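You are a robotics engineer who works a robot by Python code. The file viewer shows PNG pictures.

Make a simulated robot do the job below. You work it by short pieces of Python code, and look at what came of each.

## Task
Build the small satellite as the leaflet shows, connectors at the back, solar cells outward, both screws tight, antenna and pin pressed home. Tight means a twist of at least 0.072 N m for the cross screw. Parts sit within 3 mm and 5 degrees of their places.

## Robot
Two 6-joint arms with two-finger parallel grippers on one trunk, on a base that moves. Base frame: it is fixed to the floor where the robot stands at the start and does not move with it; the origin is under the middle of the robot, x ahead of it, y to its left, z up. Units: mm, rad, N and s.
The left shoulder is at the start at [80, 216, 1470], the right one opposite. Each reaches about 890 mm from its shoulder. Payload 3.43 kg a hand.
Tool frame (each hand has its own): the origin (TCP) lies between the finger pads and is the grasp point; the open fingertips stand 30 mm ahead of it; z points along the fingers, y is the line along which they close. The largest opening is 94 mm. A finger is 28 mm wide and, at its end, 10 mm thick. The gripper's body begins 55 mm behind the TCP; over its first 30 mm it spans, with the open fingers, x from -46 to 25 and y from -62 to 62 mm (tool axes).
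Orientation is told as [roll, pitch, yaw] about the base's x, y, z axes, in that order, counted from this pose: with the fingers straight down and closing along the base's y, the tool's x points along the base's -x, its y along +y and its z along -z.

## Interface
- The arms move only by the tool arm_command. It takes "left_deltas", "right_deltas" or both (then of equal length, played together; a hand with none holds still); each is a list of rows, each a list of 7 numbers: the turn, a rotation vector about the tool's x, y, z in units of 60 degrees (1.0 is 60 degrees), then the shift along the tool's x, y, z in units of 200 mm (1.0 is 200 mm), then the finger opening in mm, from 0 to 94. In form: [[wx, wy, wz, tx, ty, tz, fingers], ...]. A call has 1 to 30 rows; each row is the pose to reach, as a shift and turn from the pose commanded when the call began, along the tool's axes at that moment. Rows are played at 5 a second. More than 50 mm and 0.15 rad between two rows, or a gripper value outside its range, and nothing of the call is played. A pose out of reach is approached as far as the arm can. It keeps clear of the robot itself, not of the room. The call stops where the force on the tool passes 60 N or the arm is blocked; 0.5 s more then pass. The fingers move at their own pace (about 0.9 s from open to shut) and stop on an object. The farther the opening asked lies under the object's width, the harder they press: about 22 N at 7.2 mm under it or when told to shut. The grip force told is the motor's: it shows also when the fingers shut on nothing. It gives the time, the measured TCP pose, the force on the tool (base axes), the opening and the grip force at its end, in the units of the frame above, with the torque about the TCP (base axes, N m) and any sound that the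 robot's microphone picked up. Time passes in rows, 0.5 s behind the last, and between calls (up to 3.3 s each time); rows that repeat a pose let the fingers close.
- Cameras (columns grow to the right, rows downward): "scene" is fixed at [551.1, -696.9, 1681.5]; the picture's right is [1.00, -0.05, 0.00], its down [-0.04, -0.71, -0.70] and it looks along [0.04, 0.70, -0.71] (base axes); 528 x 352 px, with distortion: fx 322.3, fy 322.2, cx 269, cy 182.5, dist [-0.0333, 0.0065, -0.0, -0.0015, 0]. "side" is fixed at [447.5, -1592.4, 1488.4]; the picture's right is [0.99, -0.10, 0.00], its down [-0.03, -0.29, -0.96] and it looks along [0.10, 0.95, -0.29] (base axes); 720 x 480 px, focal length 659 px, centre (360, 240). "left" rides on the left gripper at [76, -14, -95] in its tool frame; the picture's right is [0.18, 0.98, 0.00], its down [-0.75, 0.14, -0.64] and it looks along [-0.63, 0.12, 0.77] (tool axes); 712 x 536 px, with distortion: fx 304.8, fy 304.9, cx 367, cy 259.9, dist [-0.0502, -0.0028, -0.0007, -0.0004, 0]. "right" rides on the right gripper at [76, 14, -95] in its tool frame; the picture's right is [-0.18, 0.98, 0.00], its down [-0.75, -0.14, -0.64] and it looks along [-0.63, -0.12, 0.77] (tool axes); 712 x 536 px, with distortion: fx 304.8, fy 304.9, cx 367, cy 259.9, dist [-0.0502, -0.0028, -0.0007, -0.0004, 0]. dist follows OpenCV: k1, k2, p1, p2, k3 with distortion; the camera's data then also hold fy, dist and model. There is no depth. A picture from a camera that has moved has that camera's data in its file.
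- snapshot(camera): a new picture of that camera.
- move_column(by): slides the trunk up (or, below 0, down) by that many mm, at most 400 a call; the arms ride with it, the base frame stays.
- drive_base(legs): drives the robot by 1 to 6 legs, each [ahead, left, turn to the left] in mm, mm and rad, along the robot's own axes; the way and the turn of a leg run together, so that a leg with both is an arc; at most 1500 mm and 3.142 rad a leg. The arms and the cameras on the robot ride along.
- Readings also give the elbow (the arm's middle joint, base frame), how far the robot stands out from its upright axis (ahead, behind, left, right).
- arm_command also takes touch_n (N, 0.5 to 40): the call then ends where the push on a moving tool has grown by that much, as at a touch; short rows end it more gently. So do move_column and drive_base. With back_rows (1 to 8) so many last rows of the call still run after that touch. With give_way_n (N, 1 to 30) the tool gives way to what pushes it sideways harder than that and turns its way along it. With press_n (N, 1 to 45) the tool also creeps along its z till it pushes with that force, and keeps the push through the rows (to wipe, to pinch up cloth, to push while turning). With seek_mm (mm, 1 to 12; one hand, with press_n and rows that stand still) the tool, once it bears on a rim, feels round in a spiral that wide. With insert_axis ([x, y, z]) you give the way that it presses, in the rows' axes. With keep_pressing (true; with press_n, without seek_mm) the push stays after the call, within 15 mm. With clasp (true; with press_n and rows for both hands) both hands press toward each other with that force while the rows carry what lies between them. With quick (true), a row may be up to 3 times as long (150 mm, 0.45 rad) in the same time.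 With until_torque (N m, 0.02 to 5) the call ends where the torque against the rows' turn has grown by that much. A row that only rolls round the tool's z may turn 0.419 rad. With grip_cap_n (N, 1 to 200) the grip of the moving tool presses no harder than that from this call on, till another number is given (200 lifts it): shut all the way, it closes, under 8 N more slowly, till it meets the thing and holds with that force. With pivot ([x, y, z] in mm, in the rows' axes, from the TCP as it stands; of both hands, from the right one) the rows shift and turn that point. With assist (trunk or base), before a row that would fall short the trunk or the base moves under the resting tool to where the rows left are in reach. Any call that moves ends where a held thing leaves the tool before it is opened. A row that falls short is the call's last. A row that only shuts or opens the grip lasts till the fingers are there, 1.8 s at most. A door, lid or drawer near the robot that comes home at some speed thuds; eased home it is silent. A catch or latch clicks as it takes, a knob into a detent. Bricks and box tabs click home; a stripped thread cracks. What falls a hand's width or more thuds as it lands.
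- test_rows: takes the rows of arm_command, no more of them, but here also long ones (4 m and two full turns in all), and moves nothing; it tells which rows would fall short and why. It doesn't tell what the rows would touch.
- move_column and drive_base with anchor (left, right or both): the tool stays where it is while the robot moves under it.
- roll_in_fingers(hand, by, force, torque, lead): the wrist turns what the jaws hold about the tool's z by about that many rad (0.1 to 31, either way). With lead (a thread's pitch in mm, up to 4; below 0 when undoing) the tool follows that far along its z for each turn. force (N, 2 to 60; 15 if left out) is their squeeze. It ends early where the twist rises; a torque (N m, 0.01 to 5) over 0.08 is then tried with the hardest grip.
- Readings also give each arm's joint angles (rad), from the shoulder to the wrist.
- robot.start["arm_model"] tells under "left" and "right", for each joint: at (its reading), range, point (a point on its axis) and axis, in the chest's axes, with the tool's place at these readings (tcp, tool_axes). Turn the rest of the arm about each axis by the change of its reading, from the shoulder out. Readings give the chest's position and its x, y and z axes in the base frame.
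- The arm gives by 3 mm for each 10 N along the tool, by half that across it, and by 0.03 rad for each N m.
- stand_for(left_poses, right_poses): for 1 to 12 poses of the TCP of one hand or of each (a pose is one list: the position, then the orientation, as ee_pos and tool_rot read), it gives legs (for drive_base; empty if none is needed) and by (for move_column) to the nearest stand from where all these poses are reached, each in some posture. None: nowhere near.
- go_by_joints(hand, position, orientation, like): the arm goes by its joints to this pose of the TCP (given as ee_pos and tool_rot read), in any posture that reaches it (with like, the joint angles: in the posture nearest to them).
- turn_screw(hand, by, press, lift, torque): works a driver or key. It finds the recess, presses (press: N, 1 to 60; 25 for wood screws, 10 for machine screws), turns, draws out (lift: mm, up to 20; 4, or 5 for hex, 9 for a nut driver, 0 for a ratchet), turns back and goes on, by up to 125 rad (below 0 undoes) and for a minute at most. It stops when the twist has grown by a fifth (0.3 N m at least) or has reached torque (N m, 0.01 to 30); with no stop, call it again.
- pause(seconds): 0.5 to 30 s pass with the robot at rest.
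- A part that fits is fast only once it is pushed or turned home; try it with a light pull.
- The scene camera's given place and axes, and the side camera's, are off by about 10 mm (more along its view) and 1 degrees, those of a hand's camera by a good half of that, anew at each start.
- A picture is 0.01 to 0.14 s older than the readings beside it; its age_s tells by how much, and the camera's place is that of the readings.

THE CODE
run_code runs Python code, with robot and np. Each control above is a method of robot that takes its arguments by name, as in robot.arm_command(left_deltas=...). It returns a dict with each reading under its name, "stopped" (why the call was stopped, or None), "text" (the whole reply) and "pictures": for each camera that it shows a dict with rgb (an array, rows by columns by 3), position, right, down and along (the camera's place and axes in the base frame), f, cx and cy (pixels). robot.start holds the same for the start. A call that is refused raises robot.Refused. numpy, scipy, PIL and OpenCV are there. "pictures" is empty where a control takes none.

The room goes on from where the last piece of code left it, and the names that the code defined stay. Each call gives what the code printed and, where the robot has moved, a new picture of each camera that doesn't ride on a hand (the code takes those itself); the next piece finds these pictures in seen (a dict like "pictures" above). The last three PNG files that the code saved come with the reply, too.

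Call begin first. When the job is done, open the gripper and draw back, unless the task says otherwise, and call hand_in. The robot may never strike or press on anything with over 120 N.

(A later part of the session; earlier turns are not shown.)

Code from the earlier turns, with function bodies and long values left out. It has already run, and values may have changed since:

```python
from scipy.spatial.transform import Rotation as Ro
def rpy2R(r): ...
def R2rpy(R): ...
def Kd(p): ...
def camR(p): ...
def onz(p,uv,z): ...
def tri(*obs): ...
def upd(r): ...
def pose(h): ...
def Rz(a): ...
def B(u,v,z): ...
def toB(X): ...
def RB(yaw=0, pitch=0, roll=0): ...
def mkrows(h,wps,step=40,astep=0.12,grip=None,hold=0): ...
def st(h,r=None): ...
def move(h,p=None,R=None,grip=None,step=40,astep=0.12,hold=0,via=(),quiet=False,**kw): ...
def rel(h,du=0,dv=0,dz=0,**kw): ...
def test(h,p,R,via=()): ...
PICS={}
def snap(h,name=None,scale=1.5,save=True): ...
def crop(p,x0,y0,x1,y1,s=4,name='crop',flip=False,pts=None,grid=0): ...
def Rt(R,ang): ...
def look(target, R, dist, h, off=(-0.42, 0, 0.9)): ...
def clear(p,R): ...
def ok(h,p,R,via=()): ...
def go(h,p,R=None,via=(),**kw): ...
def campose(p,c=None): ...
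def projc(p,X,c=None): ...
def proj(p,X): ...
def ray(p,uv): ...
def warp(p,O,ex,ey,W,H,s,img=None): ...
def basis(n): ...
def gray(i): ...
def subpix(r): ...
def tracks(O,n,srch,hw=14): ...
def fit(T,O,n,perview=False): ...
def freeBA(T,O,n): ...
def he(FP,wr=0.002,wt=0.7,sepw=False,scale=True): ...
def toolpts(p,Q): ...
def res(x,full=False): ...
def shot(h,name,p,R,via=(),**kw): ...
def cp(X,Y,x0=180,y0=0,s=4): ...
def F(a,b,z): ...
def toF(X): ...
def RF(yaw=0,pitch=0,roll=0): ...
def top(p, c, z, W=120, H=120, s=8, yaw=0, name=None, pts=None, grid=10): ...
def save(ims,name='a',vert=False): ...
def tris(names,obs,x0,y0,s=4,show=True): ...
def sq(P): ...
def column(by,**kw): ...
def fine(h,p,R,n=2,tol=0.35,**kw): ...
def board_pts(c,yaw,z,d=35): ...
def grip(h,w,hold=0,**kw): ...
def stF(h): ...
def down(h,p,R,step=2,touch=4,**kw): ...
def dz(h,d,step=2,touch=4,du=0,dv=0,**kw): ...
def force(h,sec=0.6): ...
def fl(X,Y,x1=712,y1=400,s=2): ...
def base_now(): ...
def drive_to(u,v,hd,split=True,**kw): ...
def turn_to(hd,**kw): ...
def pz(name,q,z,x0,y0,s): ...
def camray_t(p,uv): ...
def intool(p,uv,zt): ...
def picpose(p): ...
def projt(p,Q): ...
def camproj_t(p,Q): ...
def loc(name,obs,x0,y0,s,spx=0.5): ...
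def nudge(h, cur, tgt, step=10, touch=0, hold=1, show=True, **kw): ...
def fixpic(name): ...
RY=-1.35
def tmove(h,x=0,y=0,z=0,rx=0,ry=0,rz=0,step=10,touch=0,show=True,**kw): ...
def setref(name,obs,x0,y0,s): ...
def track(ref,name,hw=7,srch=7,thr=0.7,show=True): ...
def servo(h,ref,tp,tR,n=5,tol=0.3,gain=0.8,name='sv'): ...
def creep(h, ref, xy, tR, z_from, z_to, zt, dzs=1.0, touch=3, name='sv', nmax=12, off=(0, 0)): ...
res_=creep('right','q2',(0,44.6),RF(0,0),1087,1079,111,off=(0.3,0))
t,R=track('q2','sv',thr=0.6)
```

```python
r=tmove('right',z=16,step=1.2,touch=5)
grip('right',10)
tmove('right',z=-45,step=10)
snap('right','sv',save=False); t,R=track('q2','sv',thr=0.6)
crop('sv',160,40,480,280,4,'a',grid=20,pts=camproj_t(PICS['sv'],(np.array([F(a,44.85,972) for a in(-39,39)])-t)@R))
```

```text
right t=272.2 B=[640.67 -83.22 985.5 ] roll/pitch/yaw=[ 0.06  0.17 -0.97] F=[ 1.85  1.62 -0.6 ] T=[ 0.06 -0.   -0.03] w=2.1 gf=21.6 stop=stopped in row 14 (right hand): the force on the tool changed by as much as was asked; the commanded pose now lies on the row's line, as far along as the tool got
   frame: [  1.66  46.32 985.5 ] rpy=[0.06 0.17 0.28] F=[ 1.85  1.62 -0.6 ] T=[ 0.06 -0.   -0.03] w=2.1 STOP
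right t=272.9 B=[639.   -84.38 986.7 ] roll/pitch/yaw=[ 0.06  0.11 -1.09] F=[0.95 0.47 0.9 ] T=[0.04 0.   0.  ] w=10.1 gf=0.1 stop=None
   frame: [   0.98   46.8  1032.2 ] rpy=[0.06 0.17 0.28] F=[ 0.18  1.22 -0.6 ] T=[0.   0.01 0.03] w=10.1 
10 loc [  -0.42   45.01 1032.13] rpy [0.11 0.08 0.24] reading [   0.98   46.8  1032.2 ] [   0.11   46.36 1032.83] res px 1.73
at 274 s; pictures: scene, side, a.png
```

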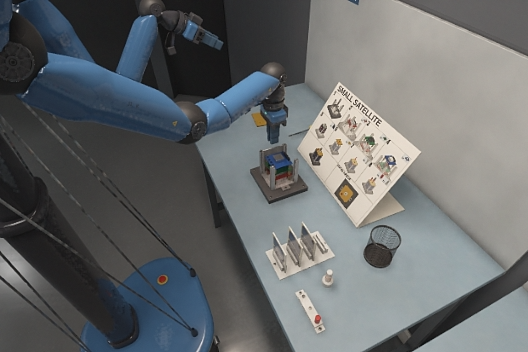

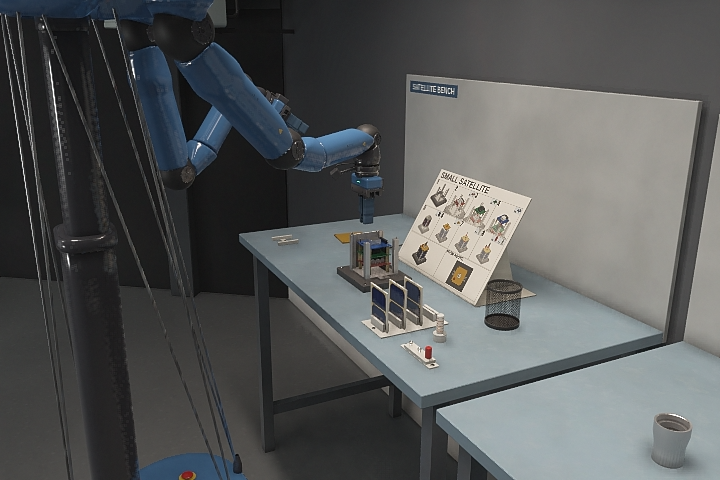

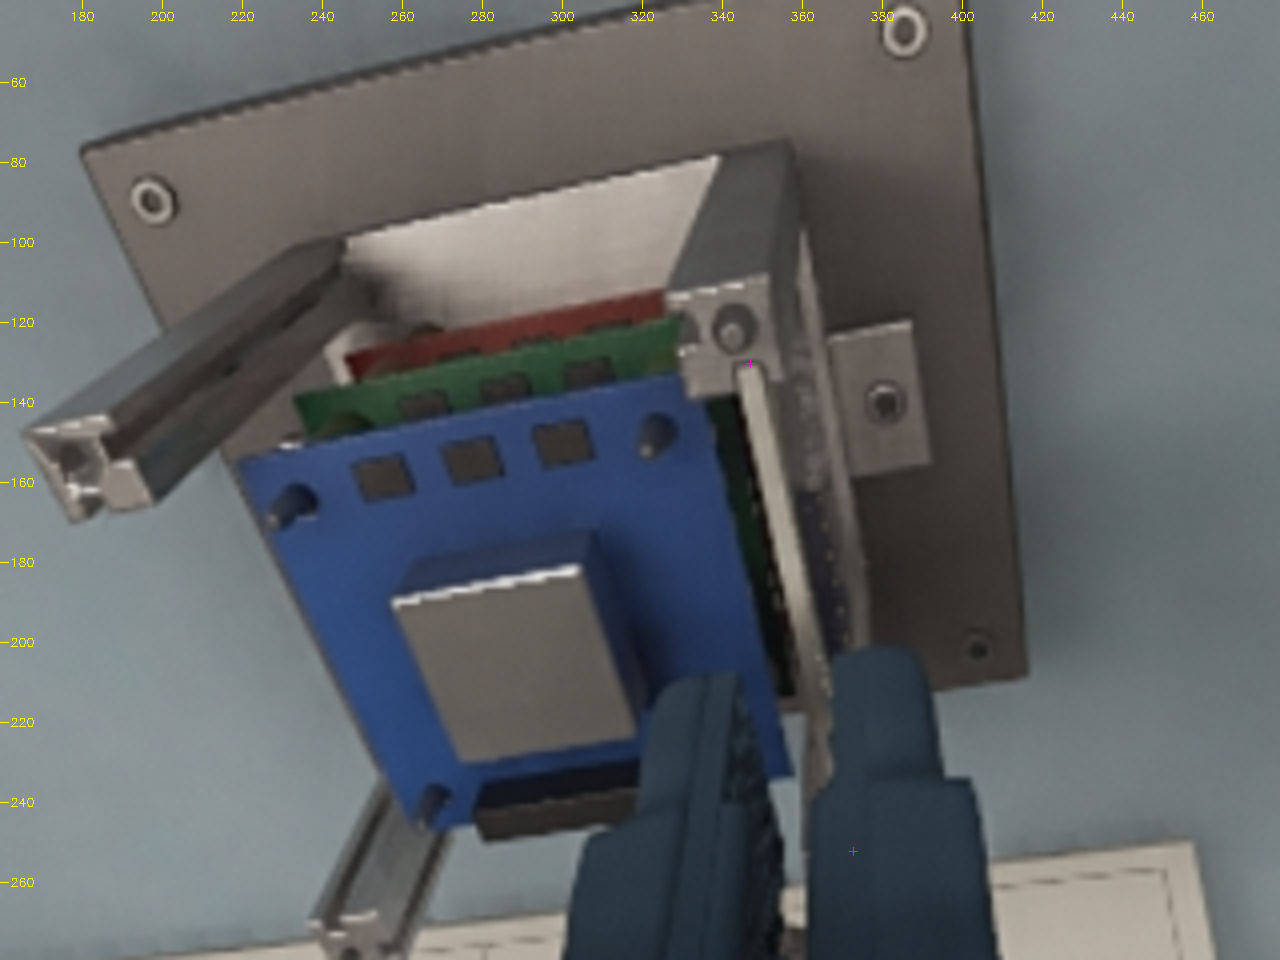

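```python
go('right',B(620,-300,1040),RB(30,0),grip=18)
go('right',B(581.8,-427.8,990),RB(90+RY,0),hold=1)
p=snap('right','q5',save=False); crop('q5',240,40,480,300,4,'a',grid=20,pts=camproj_t(p,[(39,0,40),(-39,0,40),(39,0,138)]))
```

```text
right t=276.0 B=[ 621.25 -299.59 1037.9 ] roll/pitch/yaw=[-0.17 -0.11 29.91] F=[-0.45 -0.03  0.  ] T=[ 0.01 -0.02 -0.03] w=18.0 gf=0.1 stop=None
    ["right joints allow a turn about the tool's z of: [3.491, -2.443]"]
right t=278.5 B=[ 578.86 -430.07  992.  ] roll/pitch/yaw=[-0.06  0.11 88.64] F=[ 0.19  0.46 -0.1 ] T=[-0.    0.02 -0.02] w=18.0 gf=0.1 stop=None
    ["right joints allow a turn about the tool's z of: [4.712, -1.222]"]
at 278 s; pictures: scene, side, a.png
```

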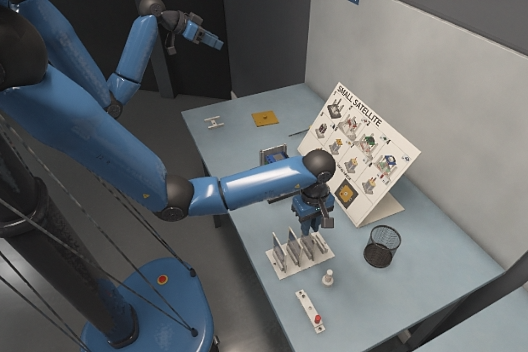

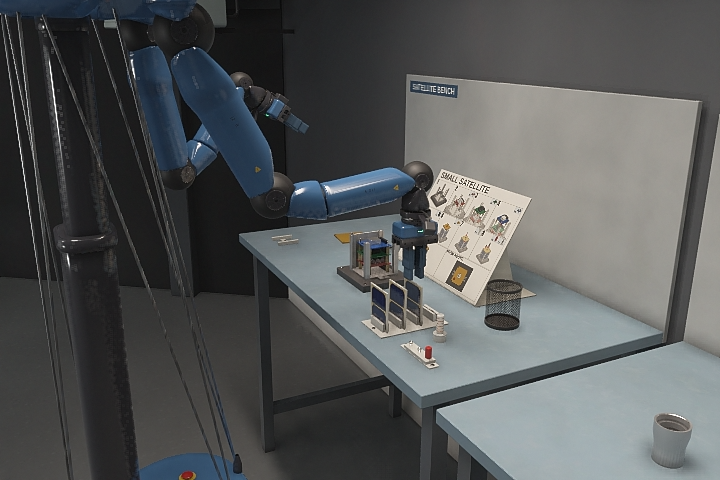

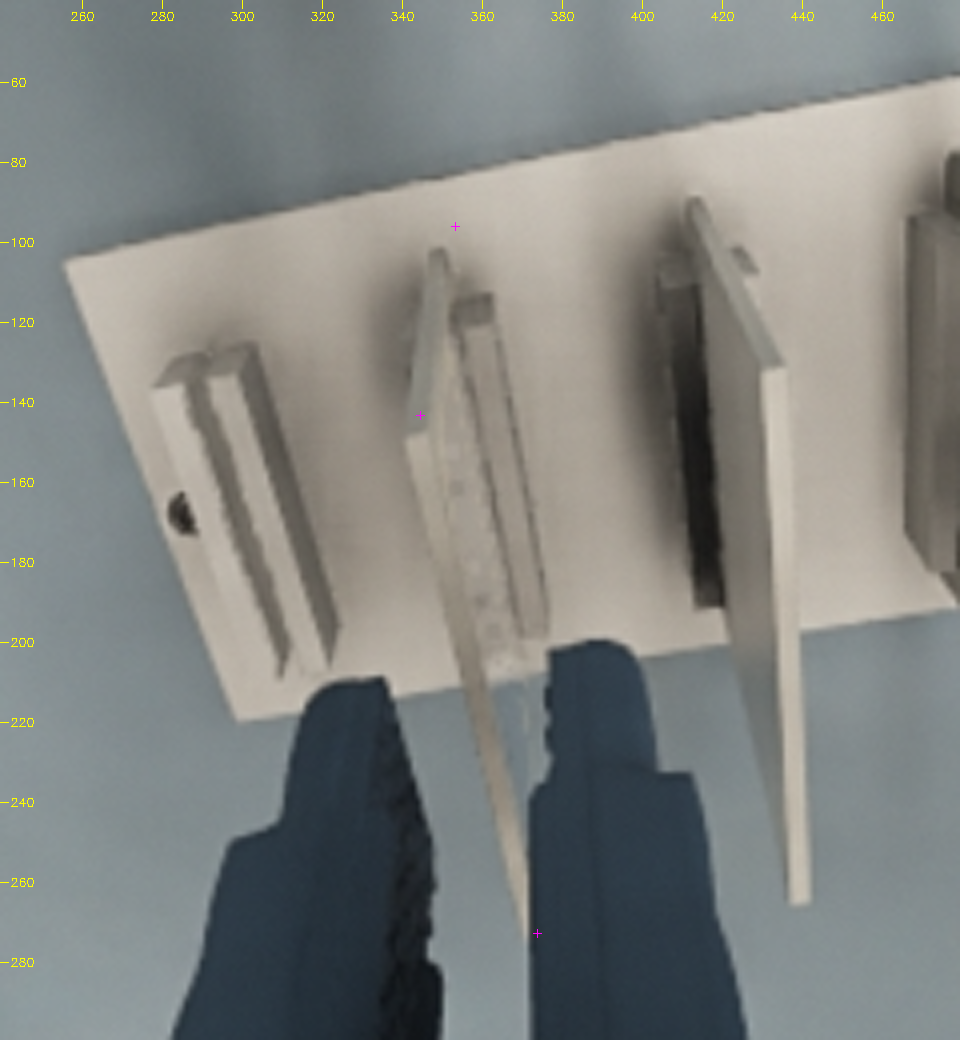

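```python
def pickpanel(name,qt,qb,depth):
    zt=pose('right')[0][2]-949.9
    a=intool(name,cp(*qt,240,40,4),zt); b=intool(name,cp(*qb,240,40,4),zt+98); print(a,b)
    tmove('right',(a[0]+b[0])/2-39,0.3*a[1]+0.7*b[1],zt-(30-depth),touch=5,step=5,grip=14)
    grip('right',0,hold=2)
    z=pose('right')[0][2]
    tmove('right',z=-35,step=6,touch=8)
    return z
zp=pickpanel('q5',(416,433),(438,248),12)
go('right',B(590,-425,1070),RB(88,0),step=20)
go('right',B(650,-300,1100),RB(10,0),step=25,hold=1)
p=snap('right','q6',save=False); crop('q6',320,80,400,220,8,'b',grid=10)
go('right',B(680,-200,1105),RB(-60,0),step=25)
shot('right','q7',F(44.85,0,1097),RF(-90,0),step=25)
crop('q7',200,0,440,220,6,'a',grid=20)
```

```text
[36.44 -1.19 42.1 ] [ 35.6   -3.88 140.1 ]
   frame: [ -48.01 -297.76  968.2 ] rpy=[ 0.06  0.11 89.77] F=[ 0.27  0.65 -0.7 ] T=[-0.02  0.01 -0.03] w=14.1 
right t=281.0 B=[ 582.42 -424.83  968.5 ] roll/pitch/yaw=[ 0.17  0.11 88.64] F=[-0.16 -0.91  1.4 ] T=[0.02 0.08 0.  ] w=1.9 gf=22.2 stop=None
   frame: [ -47.97 -298.2  1002.7 ] rpy=[ 0.11  0.11 89.77] F=[-0.09  0.04  0.  ] T=[-0.01  0.01 -0.02] w=1.9 
right t=284.2 B=[ 590.14 -423.68 1071.1 ] roll/pitch/yaw=[-0.   -0.11 88.01] F=[ 0.28  0.42 -0.8 ] T=[-0.02  0.03  0.03] w=1.9 gf=22.0 stop=None
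    ["right joints allow a turn about the tool's z of: [4.712, -1.222]"]
right t=286.9 B=[ 650.25 -300.05 1098.2 ] roll/pitch/yaw=[ 0.11  0.06 10.43] F=[ 0.28  0.42 -0.6 ] T=[-0.01  0.02  0.04] w=1.9 gf=22.0 stop=None
    ["right joints allow a turn about the tool's z of: [3.142, -2.793]"]
right t=289.6 B=[ 679.65 -200.12 1104.5 ] roll/pitch/yaw=[  0.17   0.23 -60.16] F=[-0.51 -0.44  0.3 ] T=[ 0.05 -0.    0.04] w=1.9 gf=22.5 stop=None
    ["right joints allow a turn about the tool's z of: [1.745, -4.189]"]
right t=291.8 B=[ 683.17 -131.07 1098.1 ] roll/pitch/yaw=[  0.     0.06 -91.21] F=[ 0.21  0.24 -1.1 ] T=[-0.01 -0.02  0.03] w=1.9 gf=22.0 stop=None
at 292 s; pictures: scene, side, b.png, a.png
```

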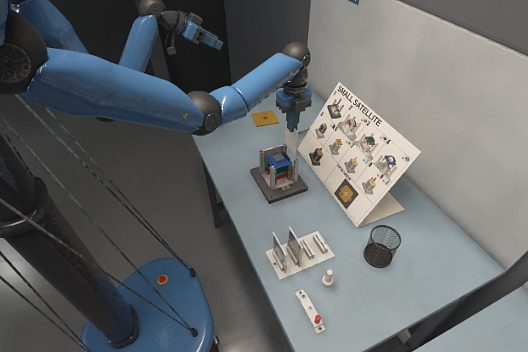

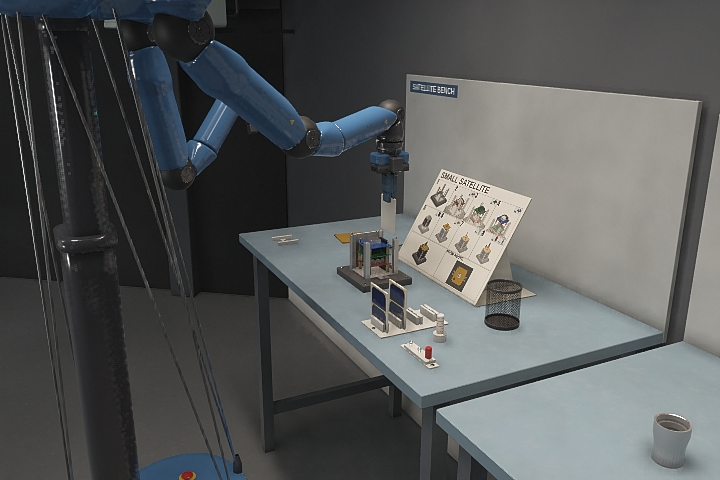

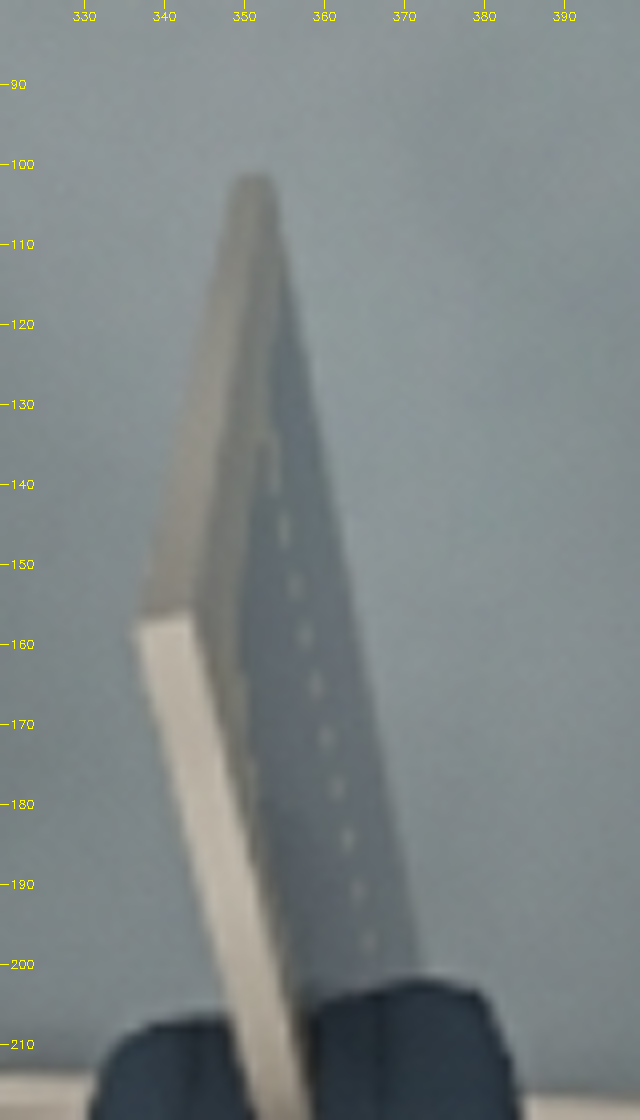

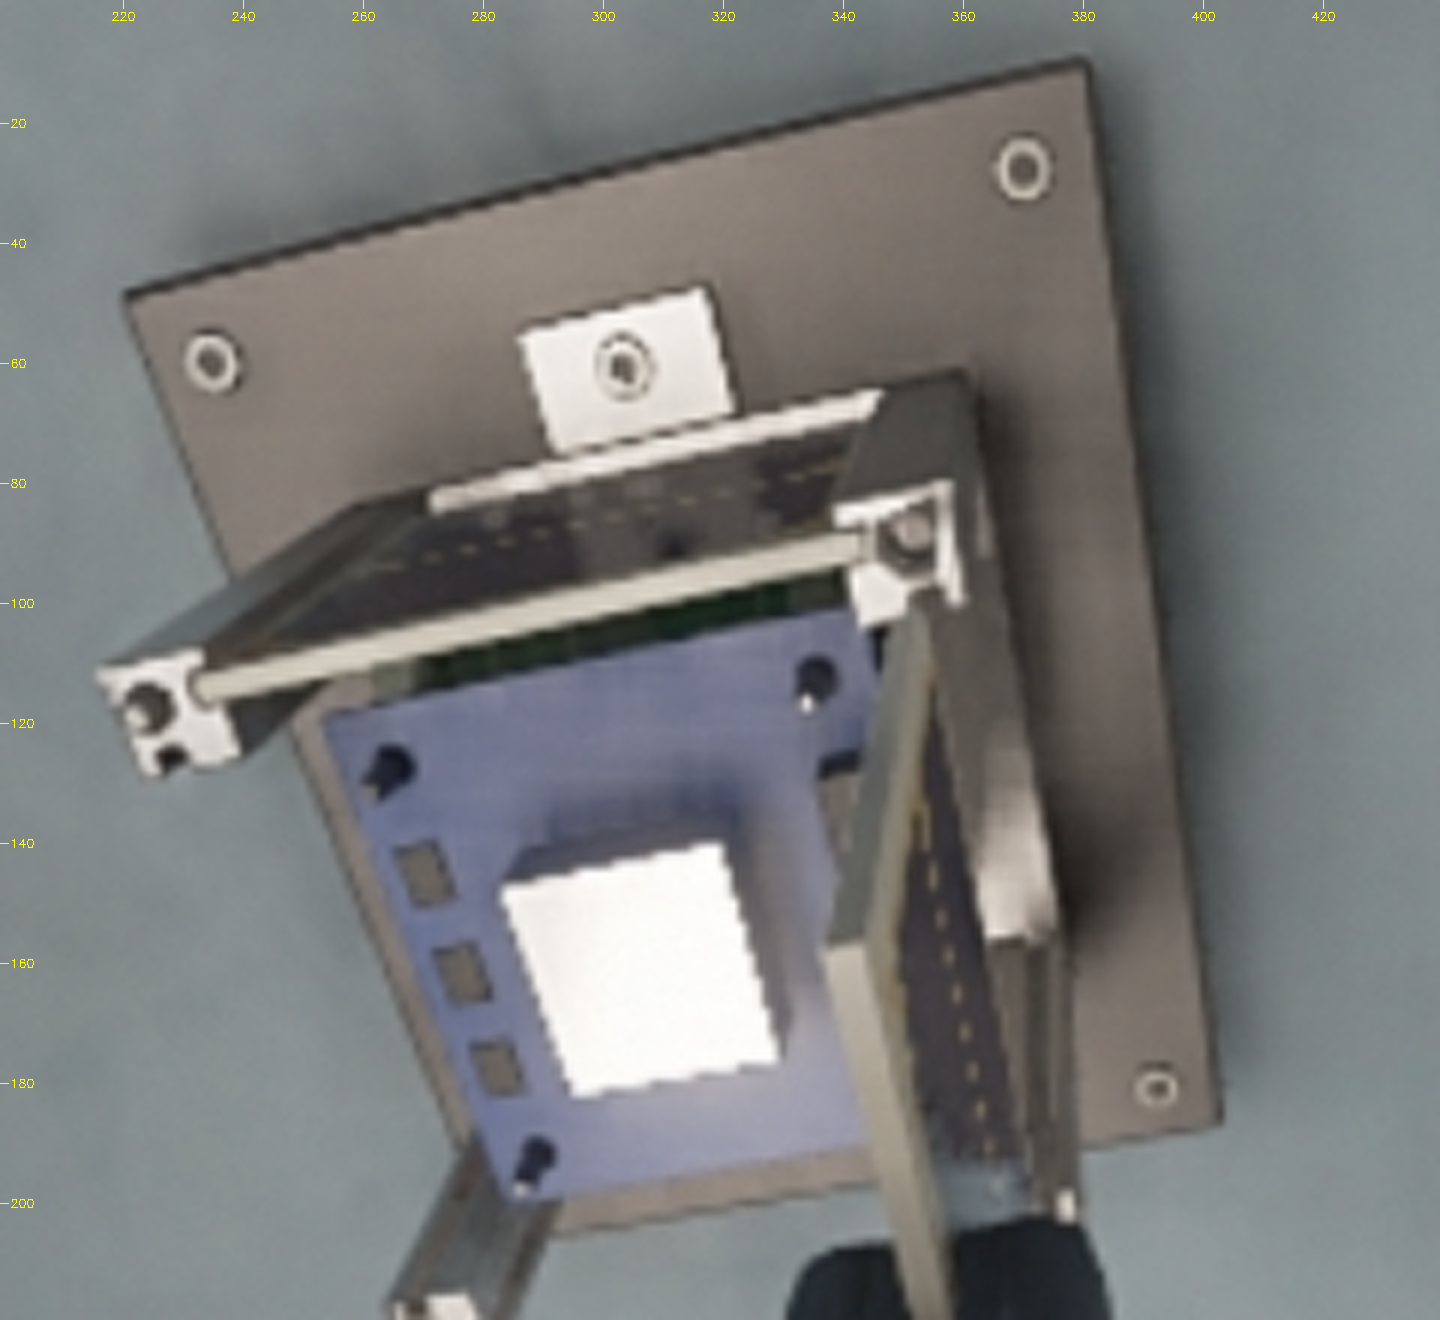

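```python
setref('q7',{'sFL':(212,362),'sBL':(1023,168),'tabL':(625,367),'oFL':(98,668),'oBL':(950,481),'pFL':(138,716),'tipFL':(372,793),'tipBL':(807,705),'tipFR':(522,1189),'sBR':(1157,1087)},200,0,6)
def inhand(name,qt,qb,zp):
    zt=zp-949.9-0.6; a=intool(name,cp(*qt,320,80,8),zt); b=intool(name,cp(*qb,320,80,8),zt+97.5); print(a,b)
    return ((a[0]+b[0])/2-39,b[1]),zt+97.5
off,zb=inhand('q6',(163,618),(251,175),zp); print(off,zb)
def creep(h,ref,xy,tR,z_to,zt,dzs=1.2,touch=3,name='sv',nmax=16,off=(0,0),ztop=972.5):
    for i in range(nmax):
        snap(h,name,save=False); t,R=track(ref,name,show=False,thr=0.65)
        tip=toF(t+R@[off[0],off[1],zt]); e=np.array(xy)-tip[:2]
        print('    tip',tip,'err',e)
        if tip[2]<z_to: return True
        big=np.linalg.norm(e)>0.55; gap=tip[2]-ztop
        dzz=min(gap-2.5,6) if gap>4 else (0.3 if big and gap>0.5 else (0 if big and gap>-0.7 else dzs))
        g=0.75 if gap>-1.5 else 0.2
        d=F(e[0]*g,e[1]*g,0)-F(0,0,0)+[0,0,-dzz]
        p,Rr=pose(h); rv=Ro.from_matrix(R.T@tR).as_rotvec(); rv=np.where(abs(rv)>0.003,rv*0.5,0); dR=Ro.from_rotvec(rv).as_matrix()
        d=d-(Rr@dR-Rr)@[0,0,zt]
        r=move(h,p+d,Rr@dR,step=3,quiet=True,hold=1)
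        f=toB(r[h+'_ft_force'])
        if f[2]>touch: print('contact',f); snap(h,name,save=False); track(ref,name); return False
    return None
import io,contextlib
def quietloc(fn,*a,**k):
    b=io.StringIO()
    with contextlib.redirect_stdout(b): r=fn(*a,**k)
    print('\n'.join(l for l in b.getvalue().split('\n') if not l.startswith('loc')),end=''); return r
res_=quietloc(creep,'right','q7',(44.75,0),RF(-90,0),969.5,zb,off=off); print(res_); stF('right')
crop('sv',330,80,375,125,20,'a',grid=5)
```

```text
loc [  43.35   -1.11 1096.95] rpy [  0.12   0.06 -90.05] reading [  45.19   -0.59 1098.1 ] [  45.43   -0.11 1097.83] res px 0.65
[41.34  0.09 18.  ] [ 40.35  -0.4  115.5 ]
(np.float64(1.8455761021318864), np.float64(-0.39966486902225284)) 115.50000000000003
    tip [ 43.2    0.62 981.49] err [ 1.55 -0.62]
    tip [ 44.39   0.78 975.81] err [ 0.36 -0.78]
    tip [ 45.02   0.81 975.42] err [-0.27 -0.81]
    tip [ 45.01   0.17 974.94] err [-0.26 -0.17]
    tip [ 44.65  -0.4  974.2 ] err [0.1 0.4]
    tip [ 44.18  -0.1  972.57] err [0.57 0.1 ]
    tip [ 44.25  -0.06 972.12] err [0.5  0.06]
    tip [ 44.35  -0.02 971.48] err [0.4  0.02]
    tip [ 44.65   0.02 970.1 ] err [ 0.1  -0.02]
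    tip [ 44.7   -0.38 968.85] err [0.05 0.38]
True
   frame: [  46.01   -2.62 1084.5 ] rpy=[ -0.    -0.06 -89.96] F=[ 0.14  0.59 -0.9 ] T=[0.07 0.04 0.08] w=1.9
at 297 s; pictures: scene, side, a.png
```

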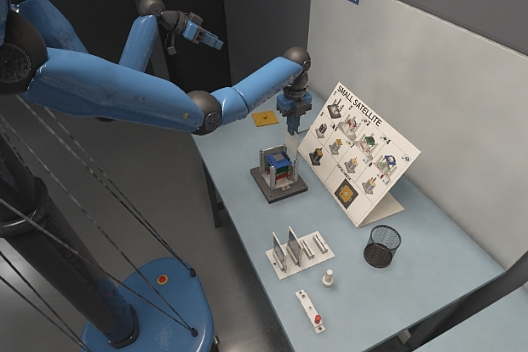

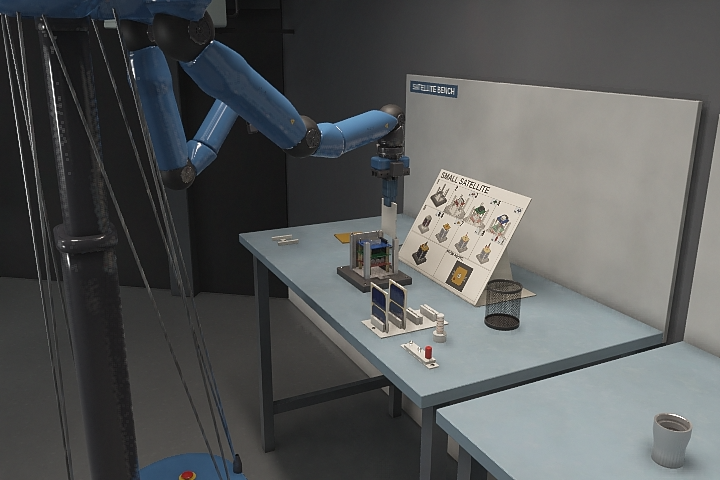

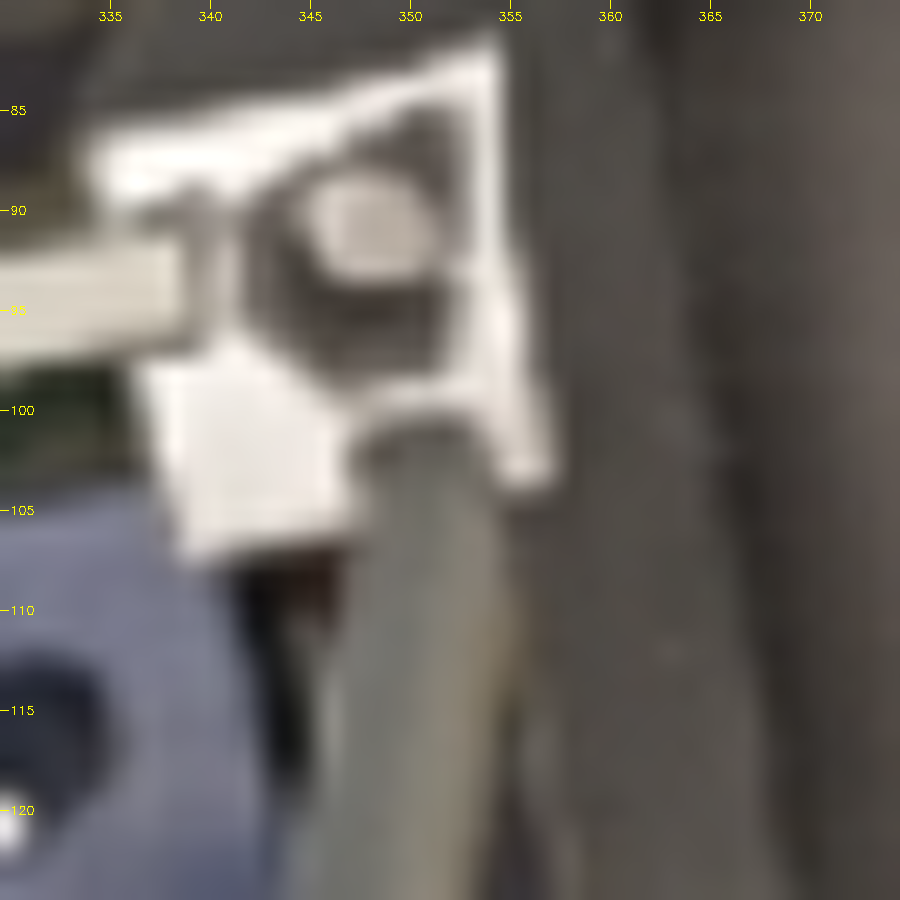

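```python
def slide(ref,xy,tR,off,zstop,touch=7):
    r=tmove('right',z=12,step=1.5,touch=4)
    if r['stopped']: return False
    snap('right','sv',save=False); t,R=track(ref,'sv',thr=0.6)
    tp=F(xy[0],xy[1],zstop)-tR@[off[0],off[1]*0.5,0]
    r=nudge('right',(t,R),(tp,tR),step=3,touch=touch,hold=0)
    return not r['stopped']
okk=slide('q7',(44.75,0),RF(-90,0),off,995)
if okk:
    grip('right',8)
    tmove('right',z=-42,step=10)
snap('right','sv',save=False); t,R=track('q7','sv',thr=0.6)
crop('sv',160,40,480,280,4,'a',grid=20,pts=camproj_t(PICS['sv'],(np.array([F(44.85,a,972) for a in(-39,39)])-t)@R))
if okk:
    go('right',B(620,-300,1040),RB(-90,0),grip=18)
    go('right',B(538.8,-427,990),RB(-90+RY,0),hold=1)
    p=snap('right','q8',save=False); crop('q8',240,40,480,300,4,'b',grid=20)
```

```text
frame: [  46.7    -2.24 1073.5 ] rpy=[  0.     0.06 -89.96] F=[-0.08 -0.18  0.8 ] T=[ 0.    0.05 -0.03] w=1.9 
10 loc [  45.14   -1.76 1072.94] rpy [  0.1    0.03 -90.04] reading [  46.7    -2.24 1073.5 ] [  46.33   -2.27 1072.88] res px 0.53
   frame: [ 45.95  -1.95 996.2 ] rpy=[  0.     0.06 -89.96] F=[-0.97 -0.25  0.7 ] T=[-0.04  0.02  0.01] w=1.9 
right t=305.2 B=[ 684.68 -131.59  997.1 ] roll/pitch/yaw=[ -0.29  -0.   -91.21] F=[-0.64 -0.5  -0.3 ] T=[-0.01 -0.02 -0.02] w=8.0 gf=0.0 stop=None
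   frame: [  46.44   -2.36 1038.7 ] rpy=[ -0.29  -0.   -89.96] F=[-0.73 -1.   -0.3 ] T=[ 0.01 -0.01 -0.02] w=8.0 
10 loc [  45.05   -2.16 1037.79] rpy [ -0.13  -0.03 -90.03] reading [  46.44   -2.36 1038.7 ] [  47.49   -0.81 1037.65] res px 0.6
right t=308.2 B=[ 620.41 -298.48 1035.8 ] roll/pitch/yaw=[ -0.06  -0.17 -90.24] F=[ 0.15  0.37 -0.6 ] T=[ 0.01  0.02 -0.01] w=18.0 gf=0.0 stop=None
    ["right joints allow a turn about the tool's z of: [1.222, -4.538]"]
right t=309.7 B=[ 539.2  -427.39  990.8 ] roll/pitch/yaw=[  0.23   0.23 -91.27] F=[-0.06 -0.41  0.  ] T=[-0.03 -0.01 -0.02] w=18.0 gf=0.0 stop=None
    ["right joints allow a turn about the tool's z of: [1.571, -4.363]"]
at 310 s; pictures: scene, side, a.png, b.png
```

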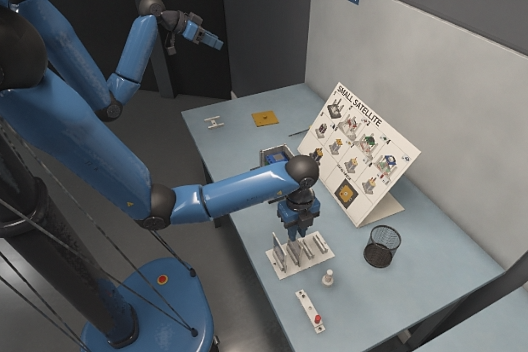

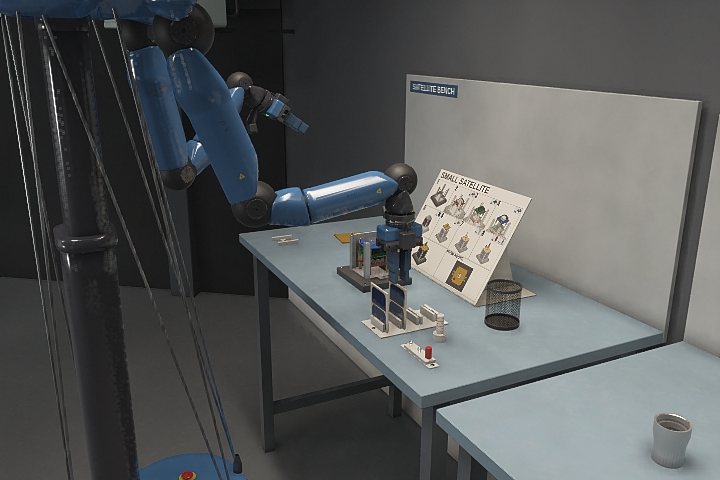

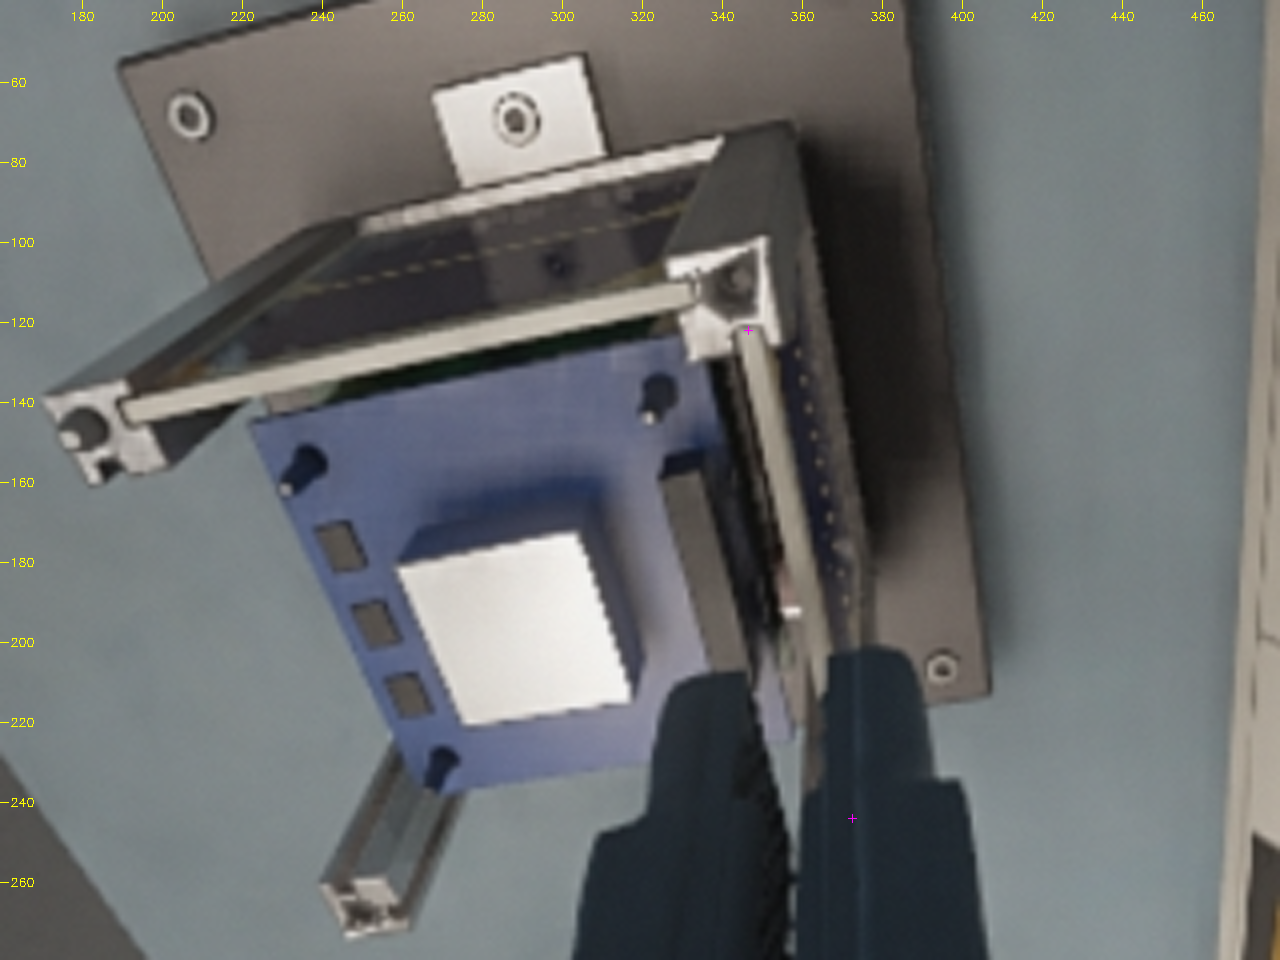

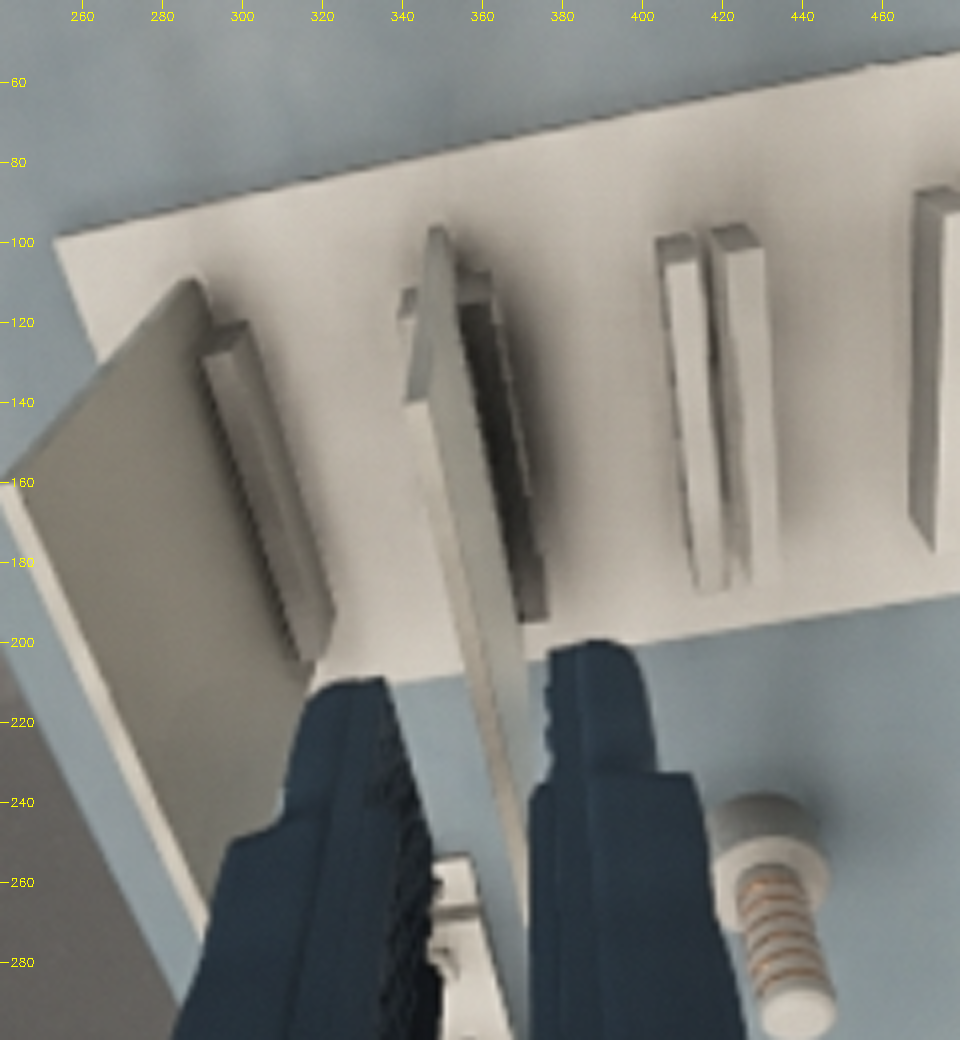

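```python
zp=pickpanel('q8',(416,401),(436,226),14)
go('right',B(600,-400,1060),RB(-88,0),step=20)
go('right',B(650,-300,1100),RB(-10,0),step=25,hold=1)
p=snap('right','q9',save=False); crop('q9',320,80,400,220,8,'b',grid=10)
shot('right','q10',F(0,-44.85,1096),RF(0,0),step=25)
crop('q10',270,0,510,220,6,'a',grid=20)
```

```text
[40.31 -0.22 40.9 ] [ 39.4   -3.35 138.9 ]
   frame: [ -94.99 -300.32  967.4 ] rpy=[  0.17   0.23 -90.02] F=[0.3  0.74 0.2 ] T=[-0.02  0.01 -0.01] w=14.0 
right t=312.3 B=[ 536.81 -427.16  967.3 ] roll/pitch/yaw=[  0.17   0.23 -91.27] F=[-0.11 -0.28  0.5 ] T=[-0.   -0.01 -0.01] w=1.9 gf=22.1 stop=None
   frame: [ -95.02 -300.42 1004.2 ] rpy=[  0.17   0.23 -90.02] F=[-0.36 -0.61  0.  ] T=[ 0.02  0.03 -0.03] w=1.9 
right t=315.7 B=[ 599.02 -399.97 1058.4 ] roll/pitch/yaw=[ -0.17  -0.29 -88.12] F=[-0.5   0.64 -0.6 ] T=[-0.02 -0.01 -0.01] w=1.9 gf=21.1 stop=None
    ["right joints allow a turn about the tool's z of: [1.571, -4.363]"]
right t=318.5 B=[ 651.64 -298.78 1099.8 ] roll/pitch/yaw=[ 0.17  0.17 -9.97] F=[ 0.82 -0.12 -0.5 ] T=[0.01 0.05 0.  ] w=1.9 gf=22.0 stop=None
    ["right joints allow a turn about the tool's z of: [2.793, -3.142]"]
right t=320.8 B=[ 634.53 -174.44 1097.2 ] roll/pitch/yaw=[-0.11 -0.17 -1.09] F=[ 0.03 -0.98 -0.1 ] T=[0. 0. 0.] w=1.9 gf=22.0 stop=None
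at 321 s; pictures: scene, side, b.png, a.png
```

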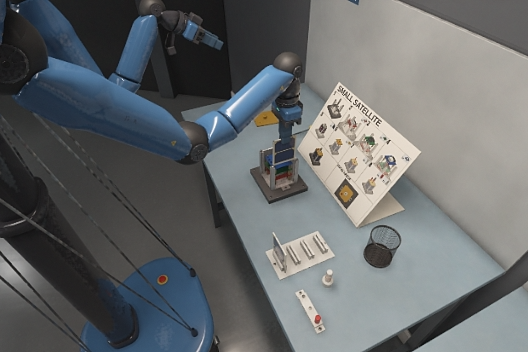

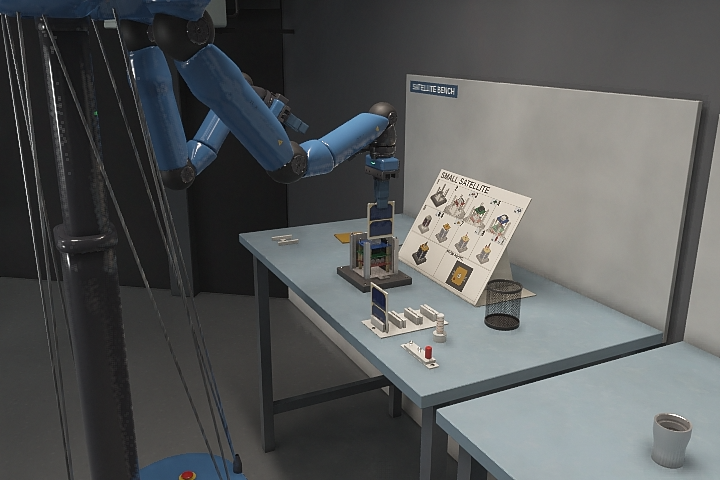

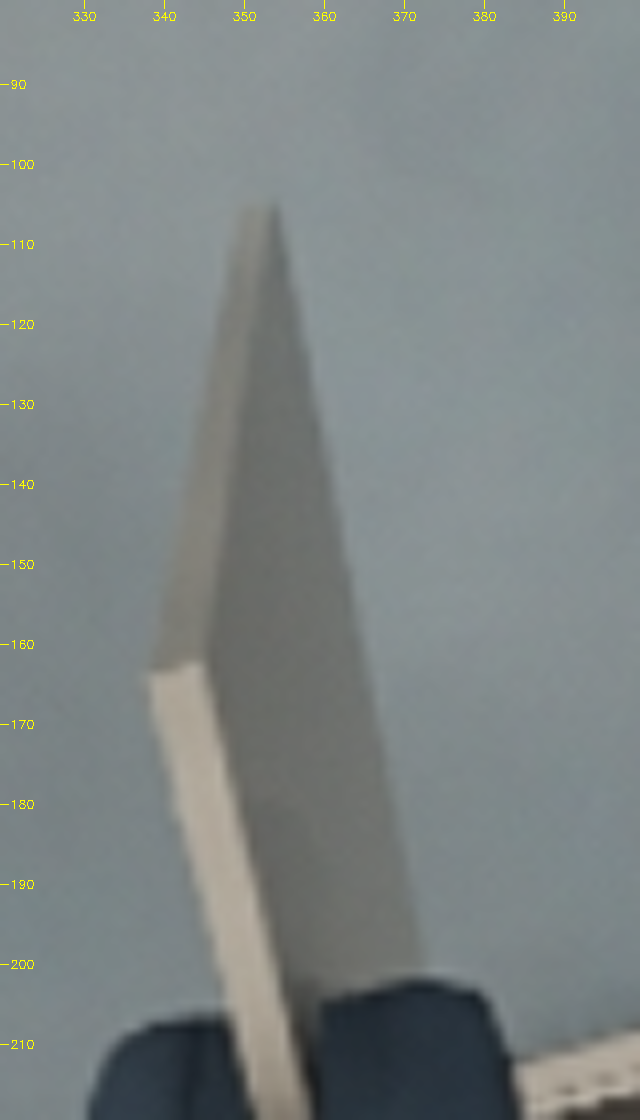

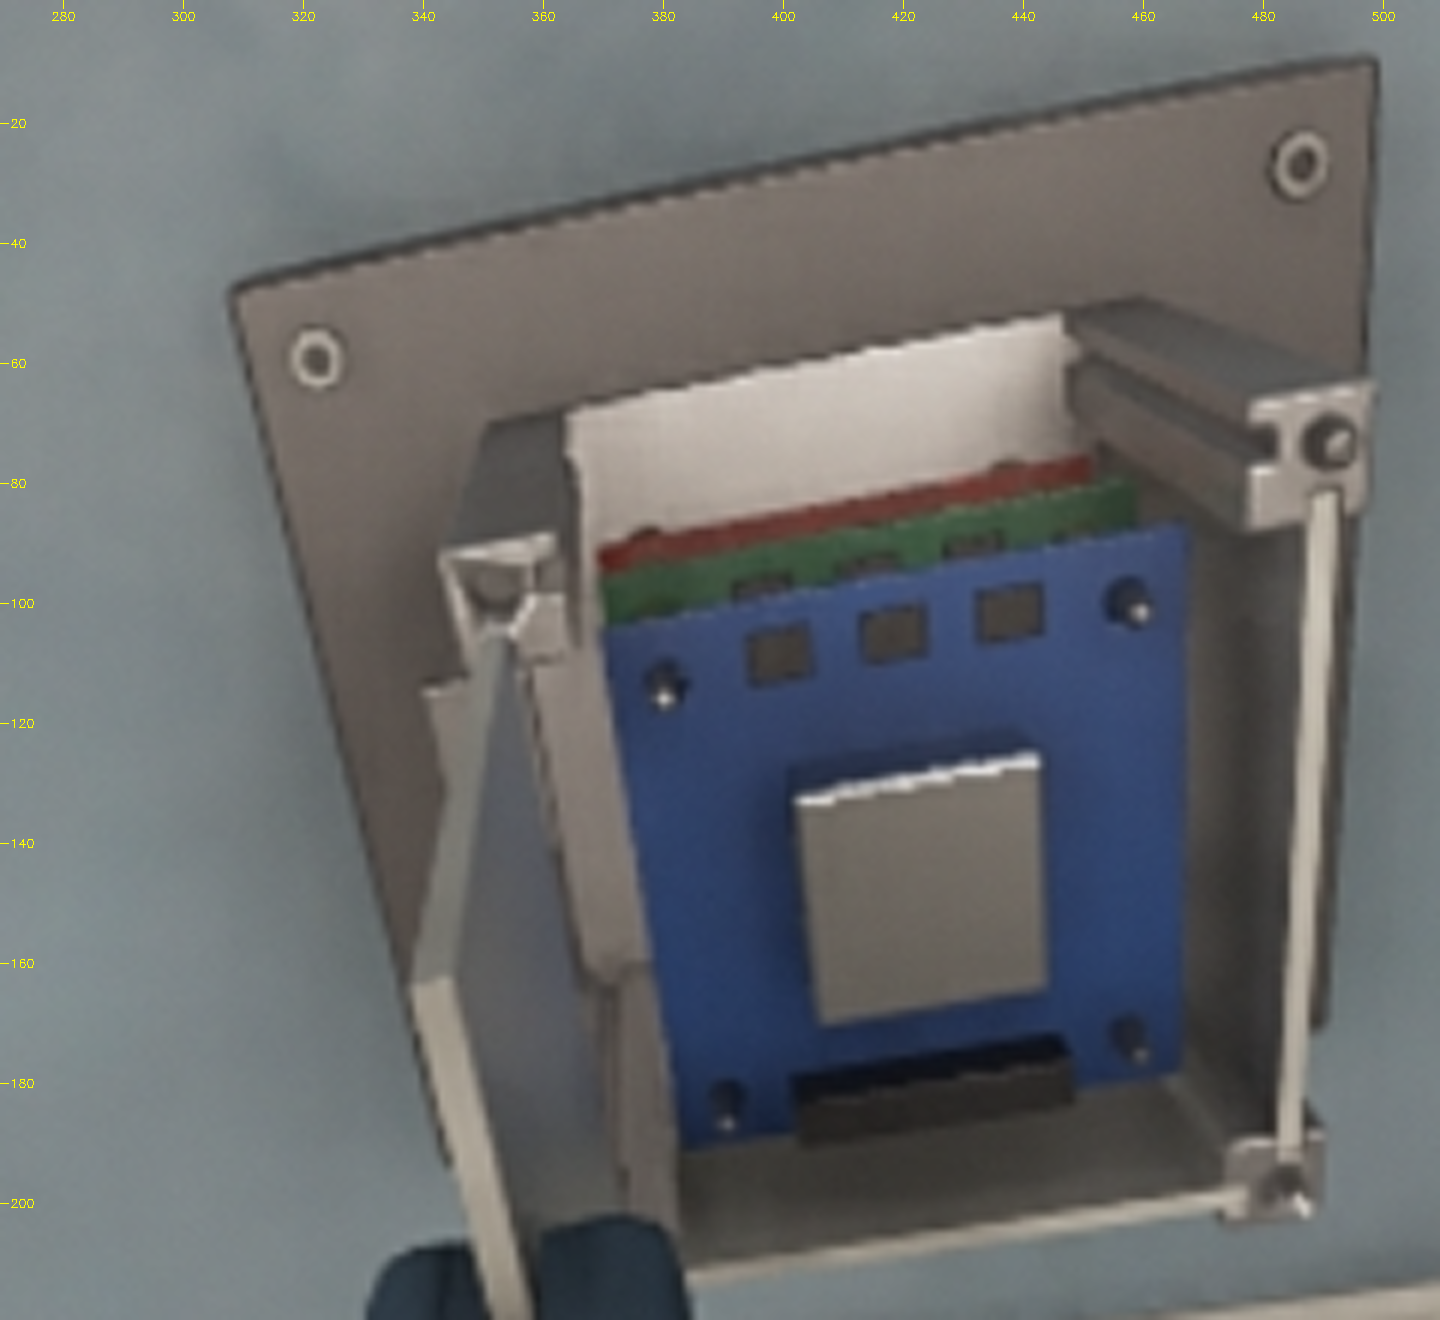

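```python
setref('q10',{'sFR':(317,358),'sFL':(1300,163),'oFR':(438,554),'oFL':(1376,380),'pFL':(1340,443),'tipFR':(665,697),'tipFL':(1139,610),'tipBR':(728,1122),'tipBL':(1139,1053),'oBL':(1320,1214)},270,0,6)
off,zb=inhand('q9',(176,668),(259,203),zp); print(off,zb)
res_=quietloc(creep,'right','q10',(0,-44.75),RF(0,0),969.5,zb,off=off); print(res_); stF('right')
crop('sv',330,80,375,125,20,'a',grid=5)
```

```text
loc [  -2.72  -44.14 1094.89] rpy [-0.04 -0.3   0.08] reading [  -2.49  -45.   1097.2 ] [  -2.16  -44.12 1096.25] res px 0.69
[39.29  0.33 16.8 ] [ 38.45  -0.1  114.3 ]
(np.float64(-0.13145613678710788), np.float64(-0.10065039754751126)) 114.29999999999998
    tip [ -3.19 -44.31 980.62] err [ 3.19 -0.44]
    tip [ -0.04 -45.69 975.17] err [0.04 0.94]
    tip [ -0.2  -45.23 974.2 ] err [0.2  0.48]
    tip [  0.41 -45.18 973.61] err [-0.41  0.43]
    tip [ -0.   -44.86 973.04] err [0.   0.11]
    tip [ -0.06 -43.96 972.2 ] err [ 0.06 -0.79]
    tip [ -0.4  -44.8  971.86] err [0.4  0.05]
    tip [ -0.17 -45.58 970.66] err [0.17 0.83]
    tip [ -0.05 -45.1  969.77] err [0.05 0.35]
    tip [  0.31 -44.84 968.64] err [-0.31  0.09]
True
   frame: [   0.75  -45.5  1083.5 ] rpy=[ 0.   -0.    0.22] F=[-0.32  0.02 -0.3 ] T=[-0.01  0.03 -0.01] w=1.9
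at 327 s; pictures: scene, side, a.png
```

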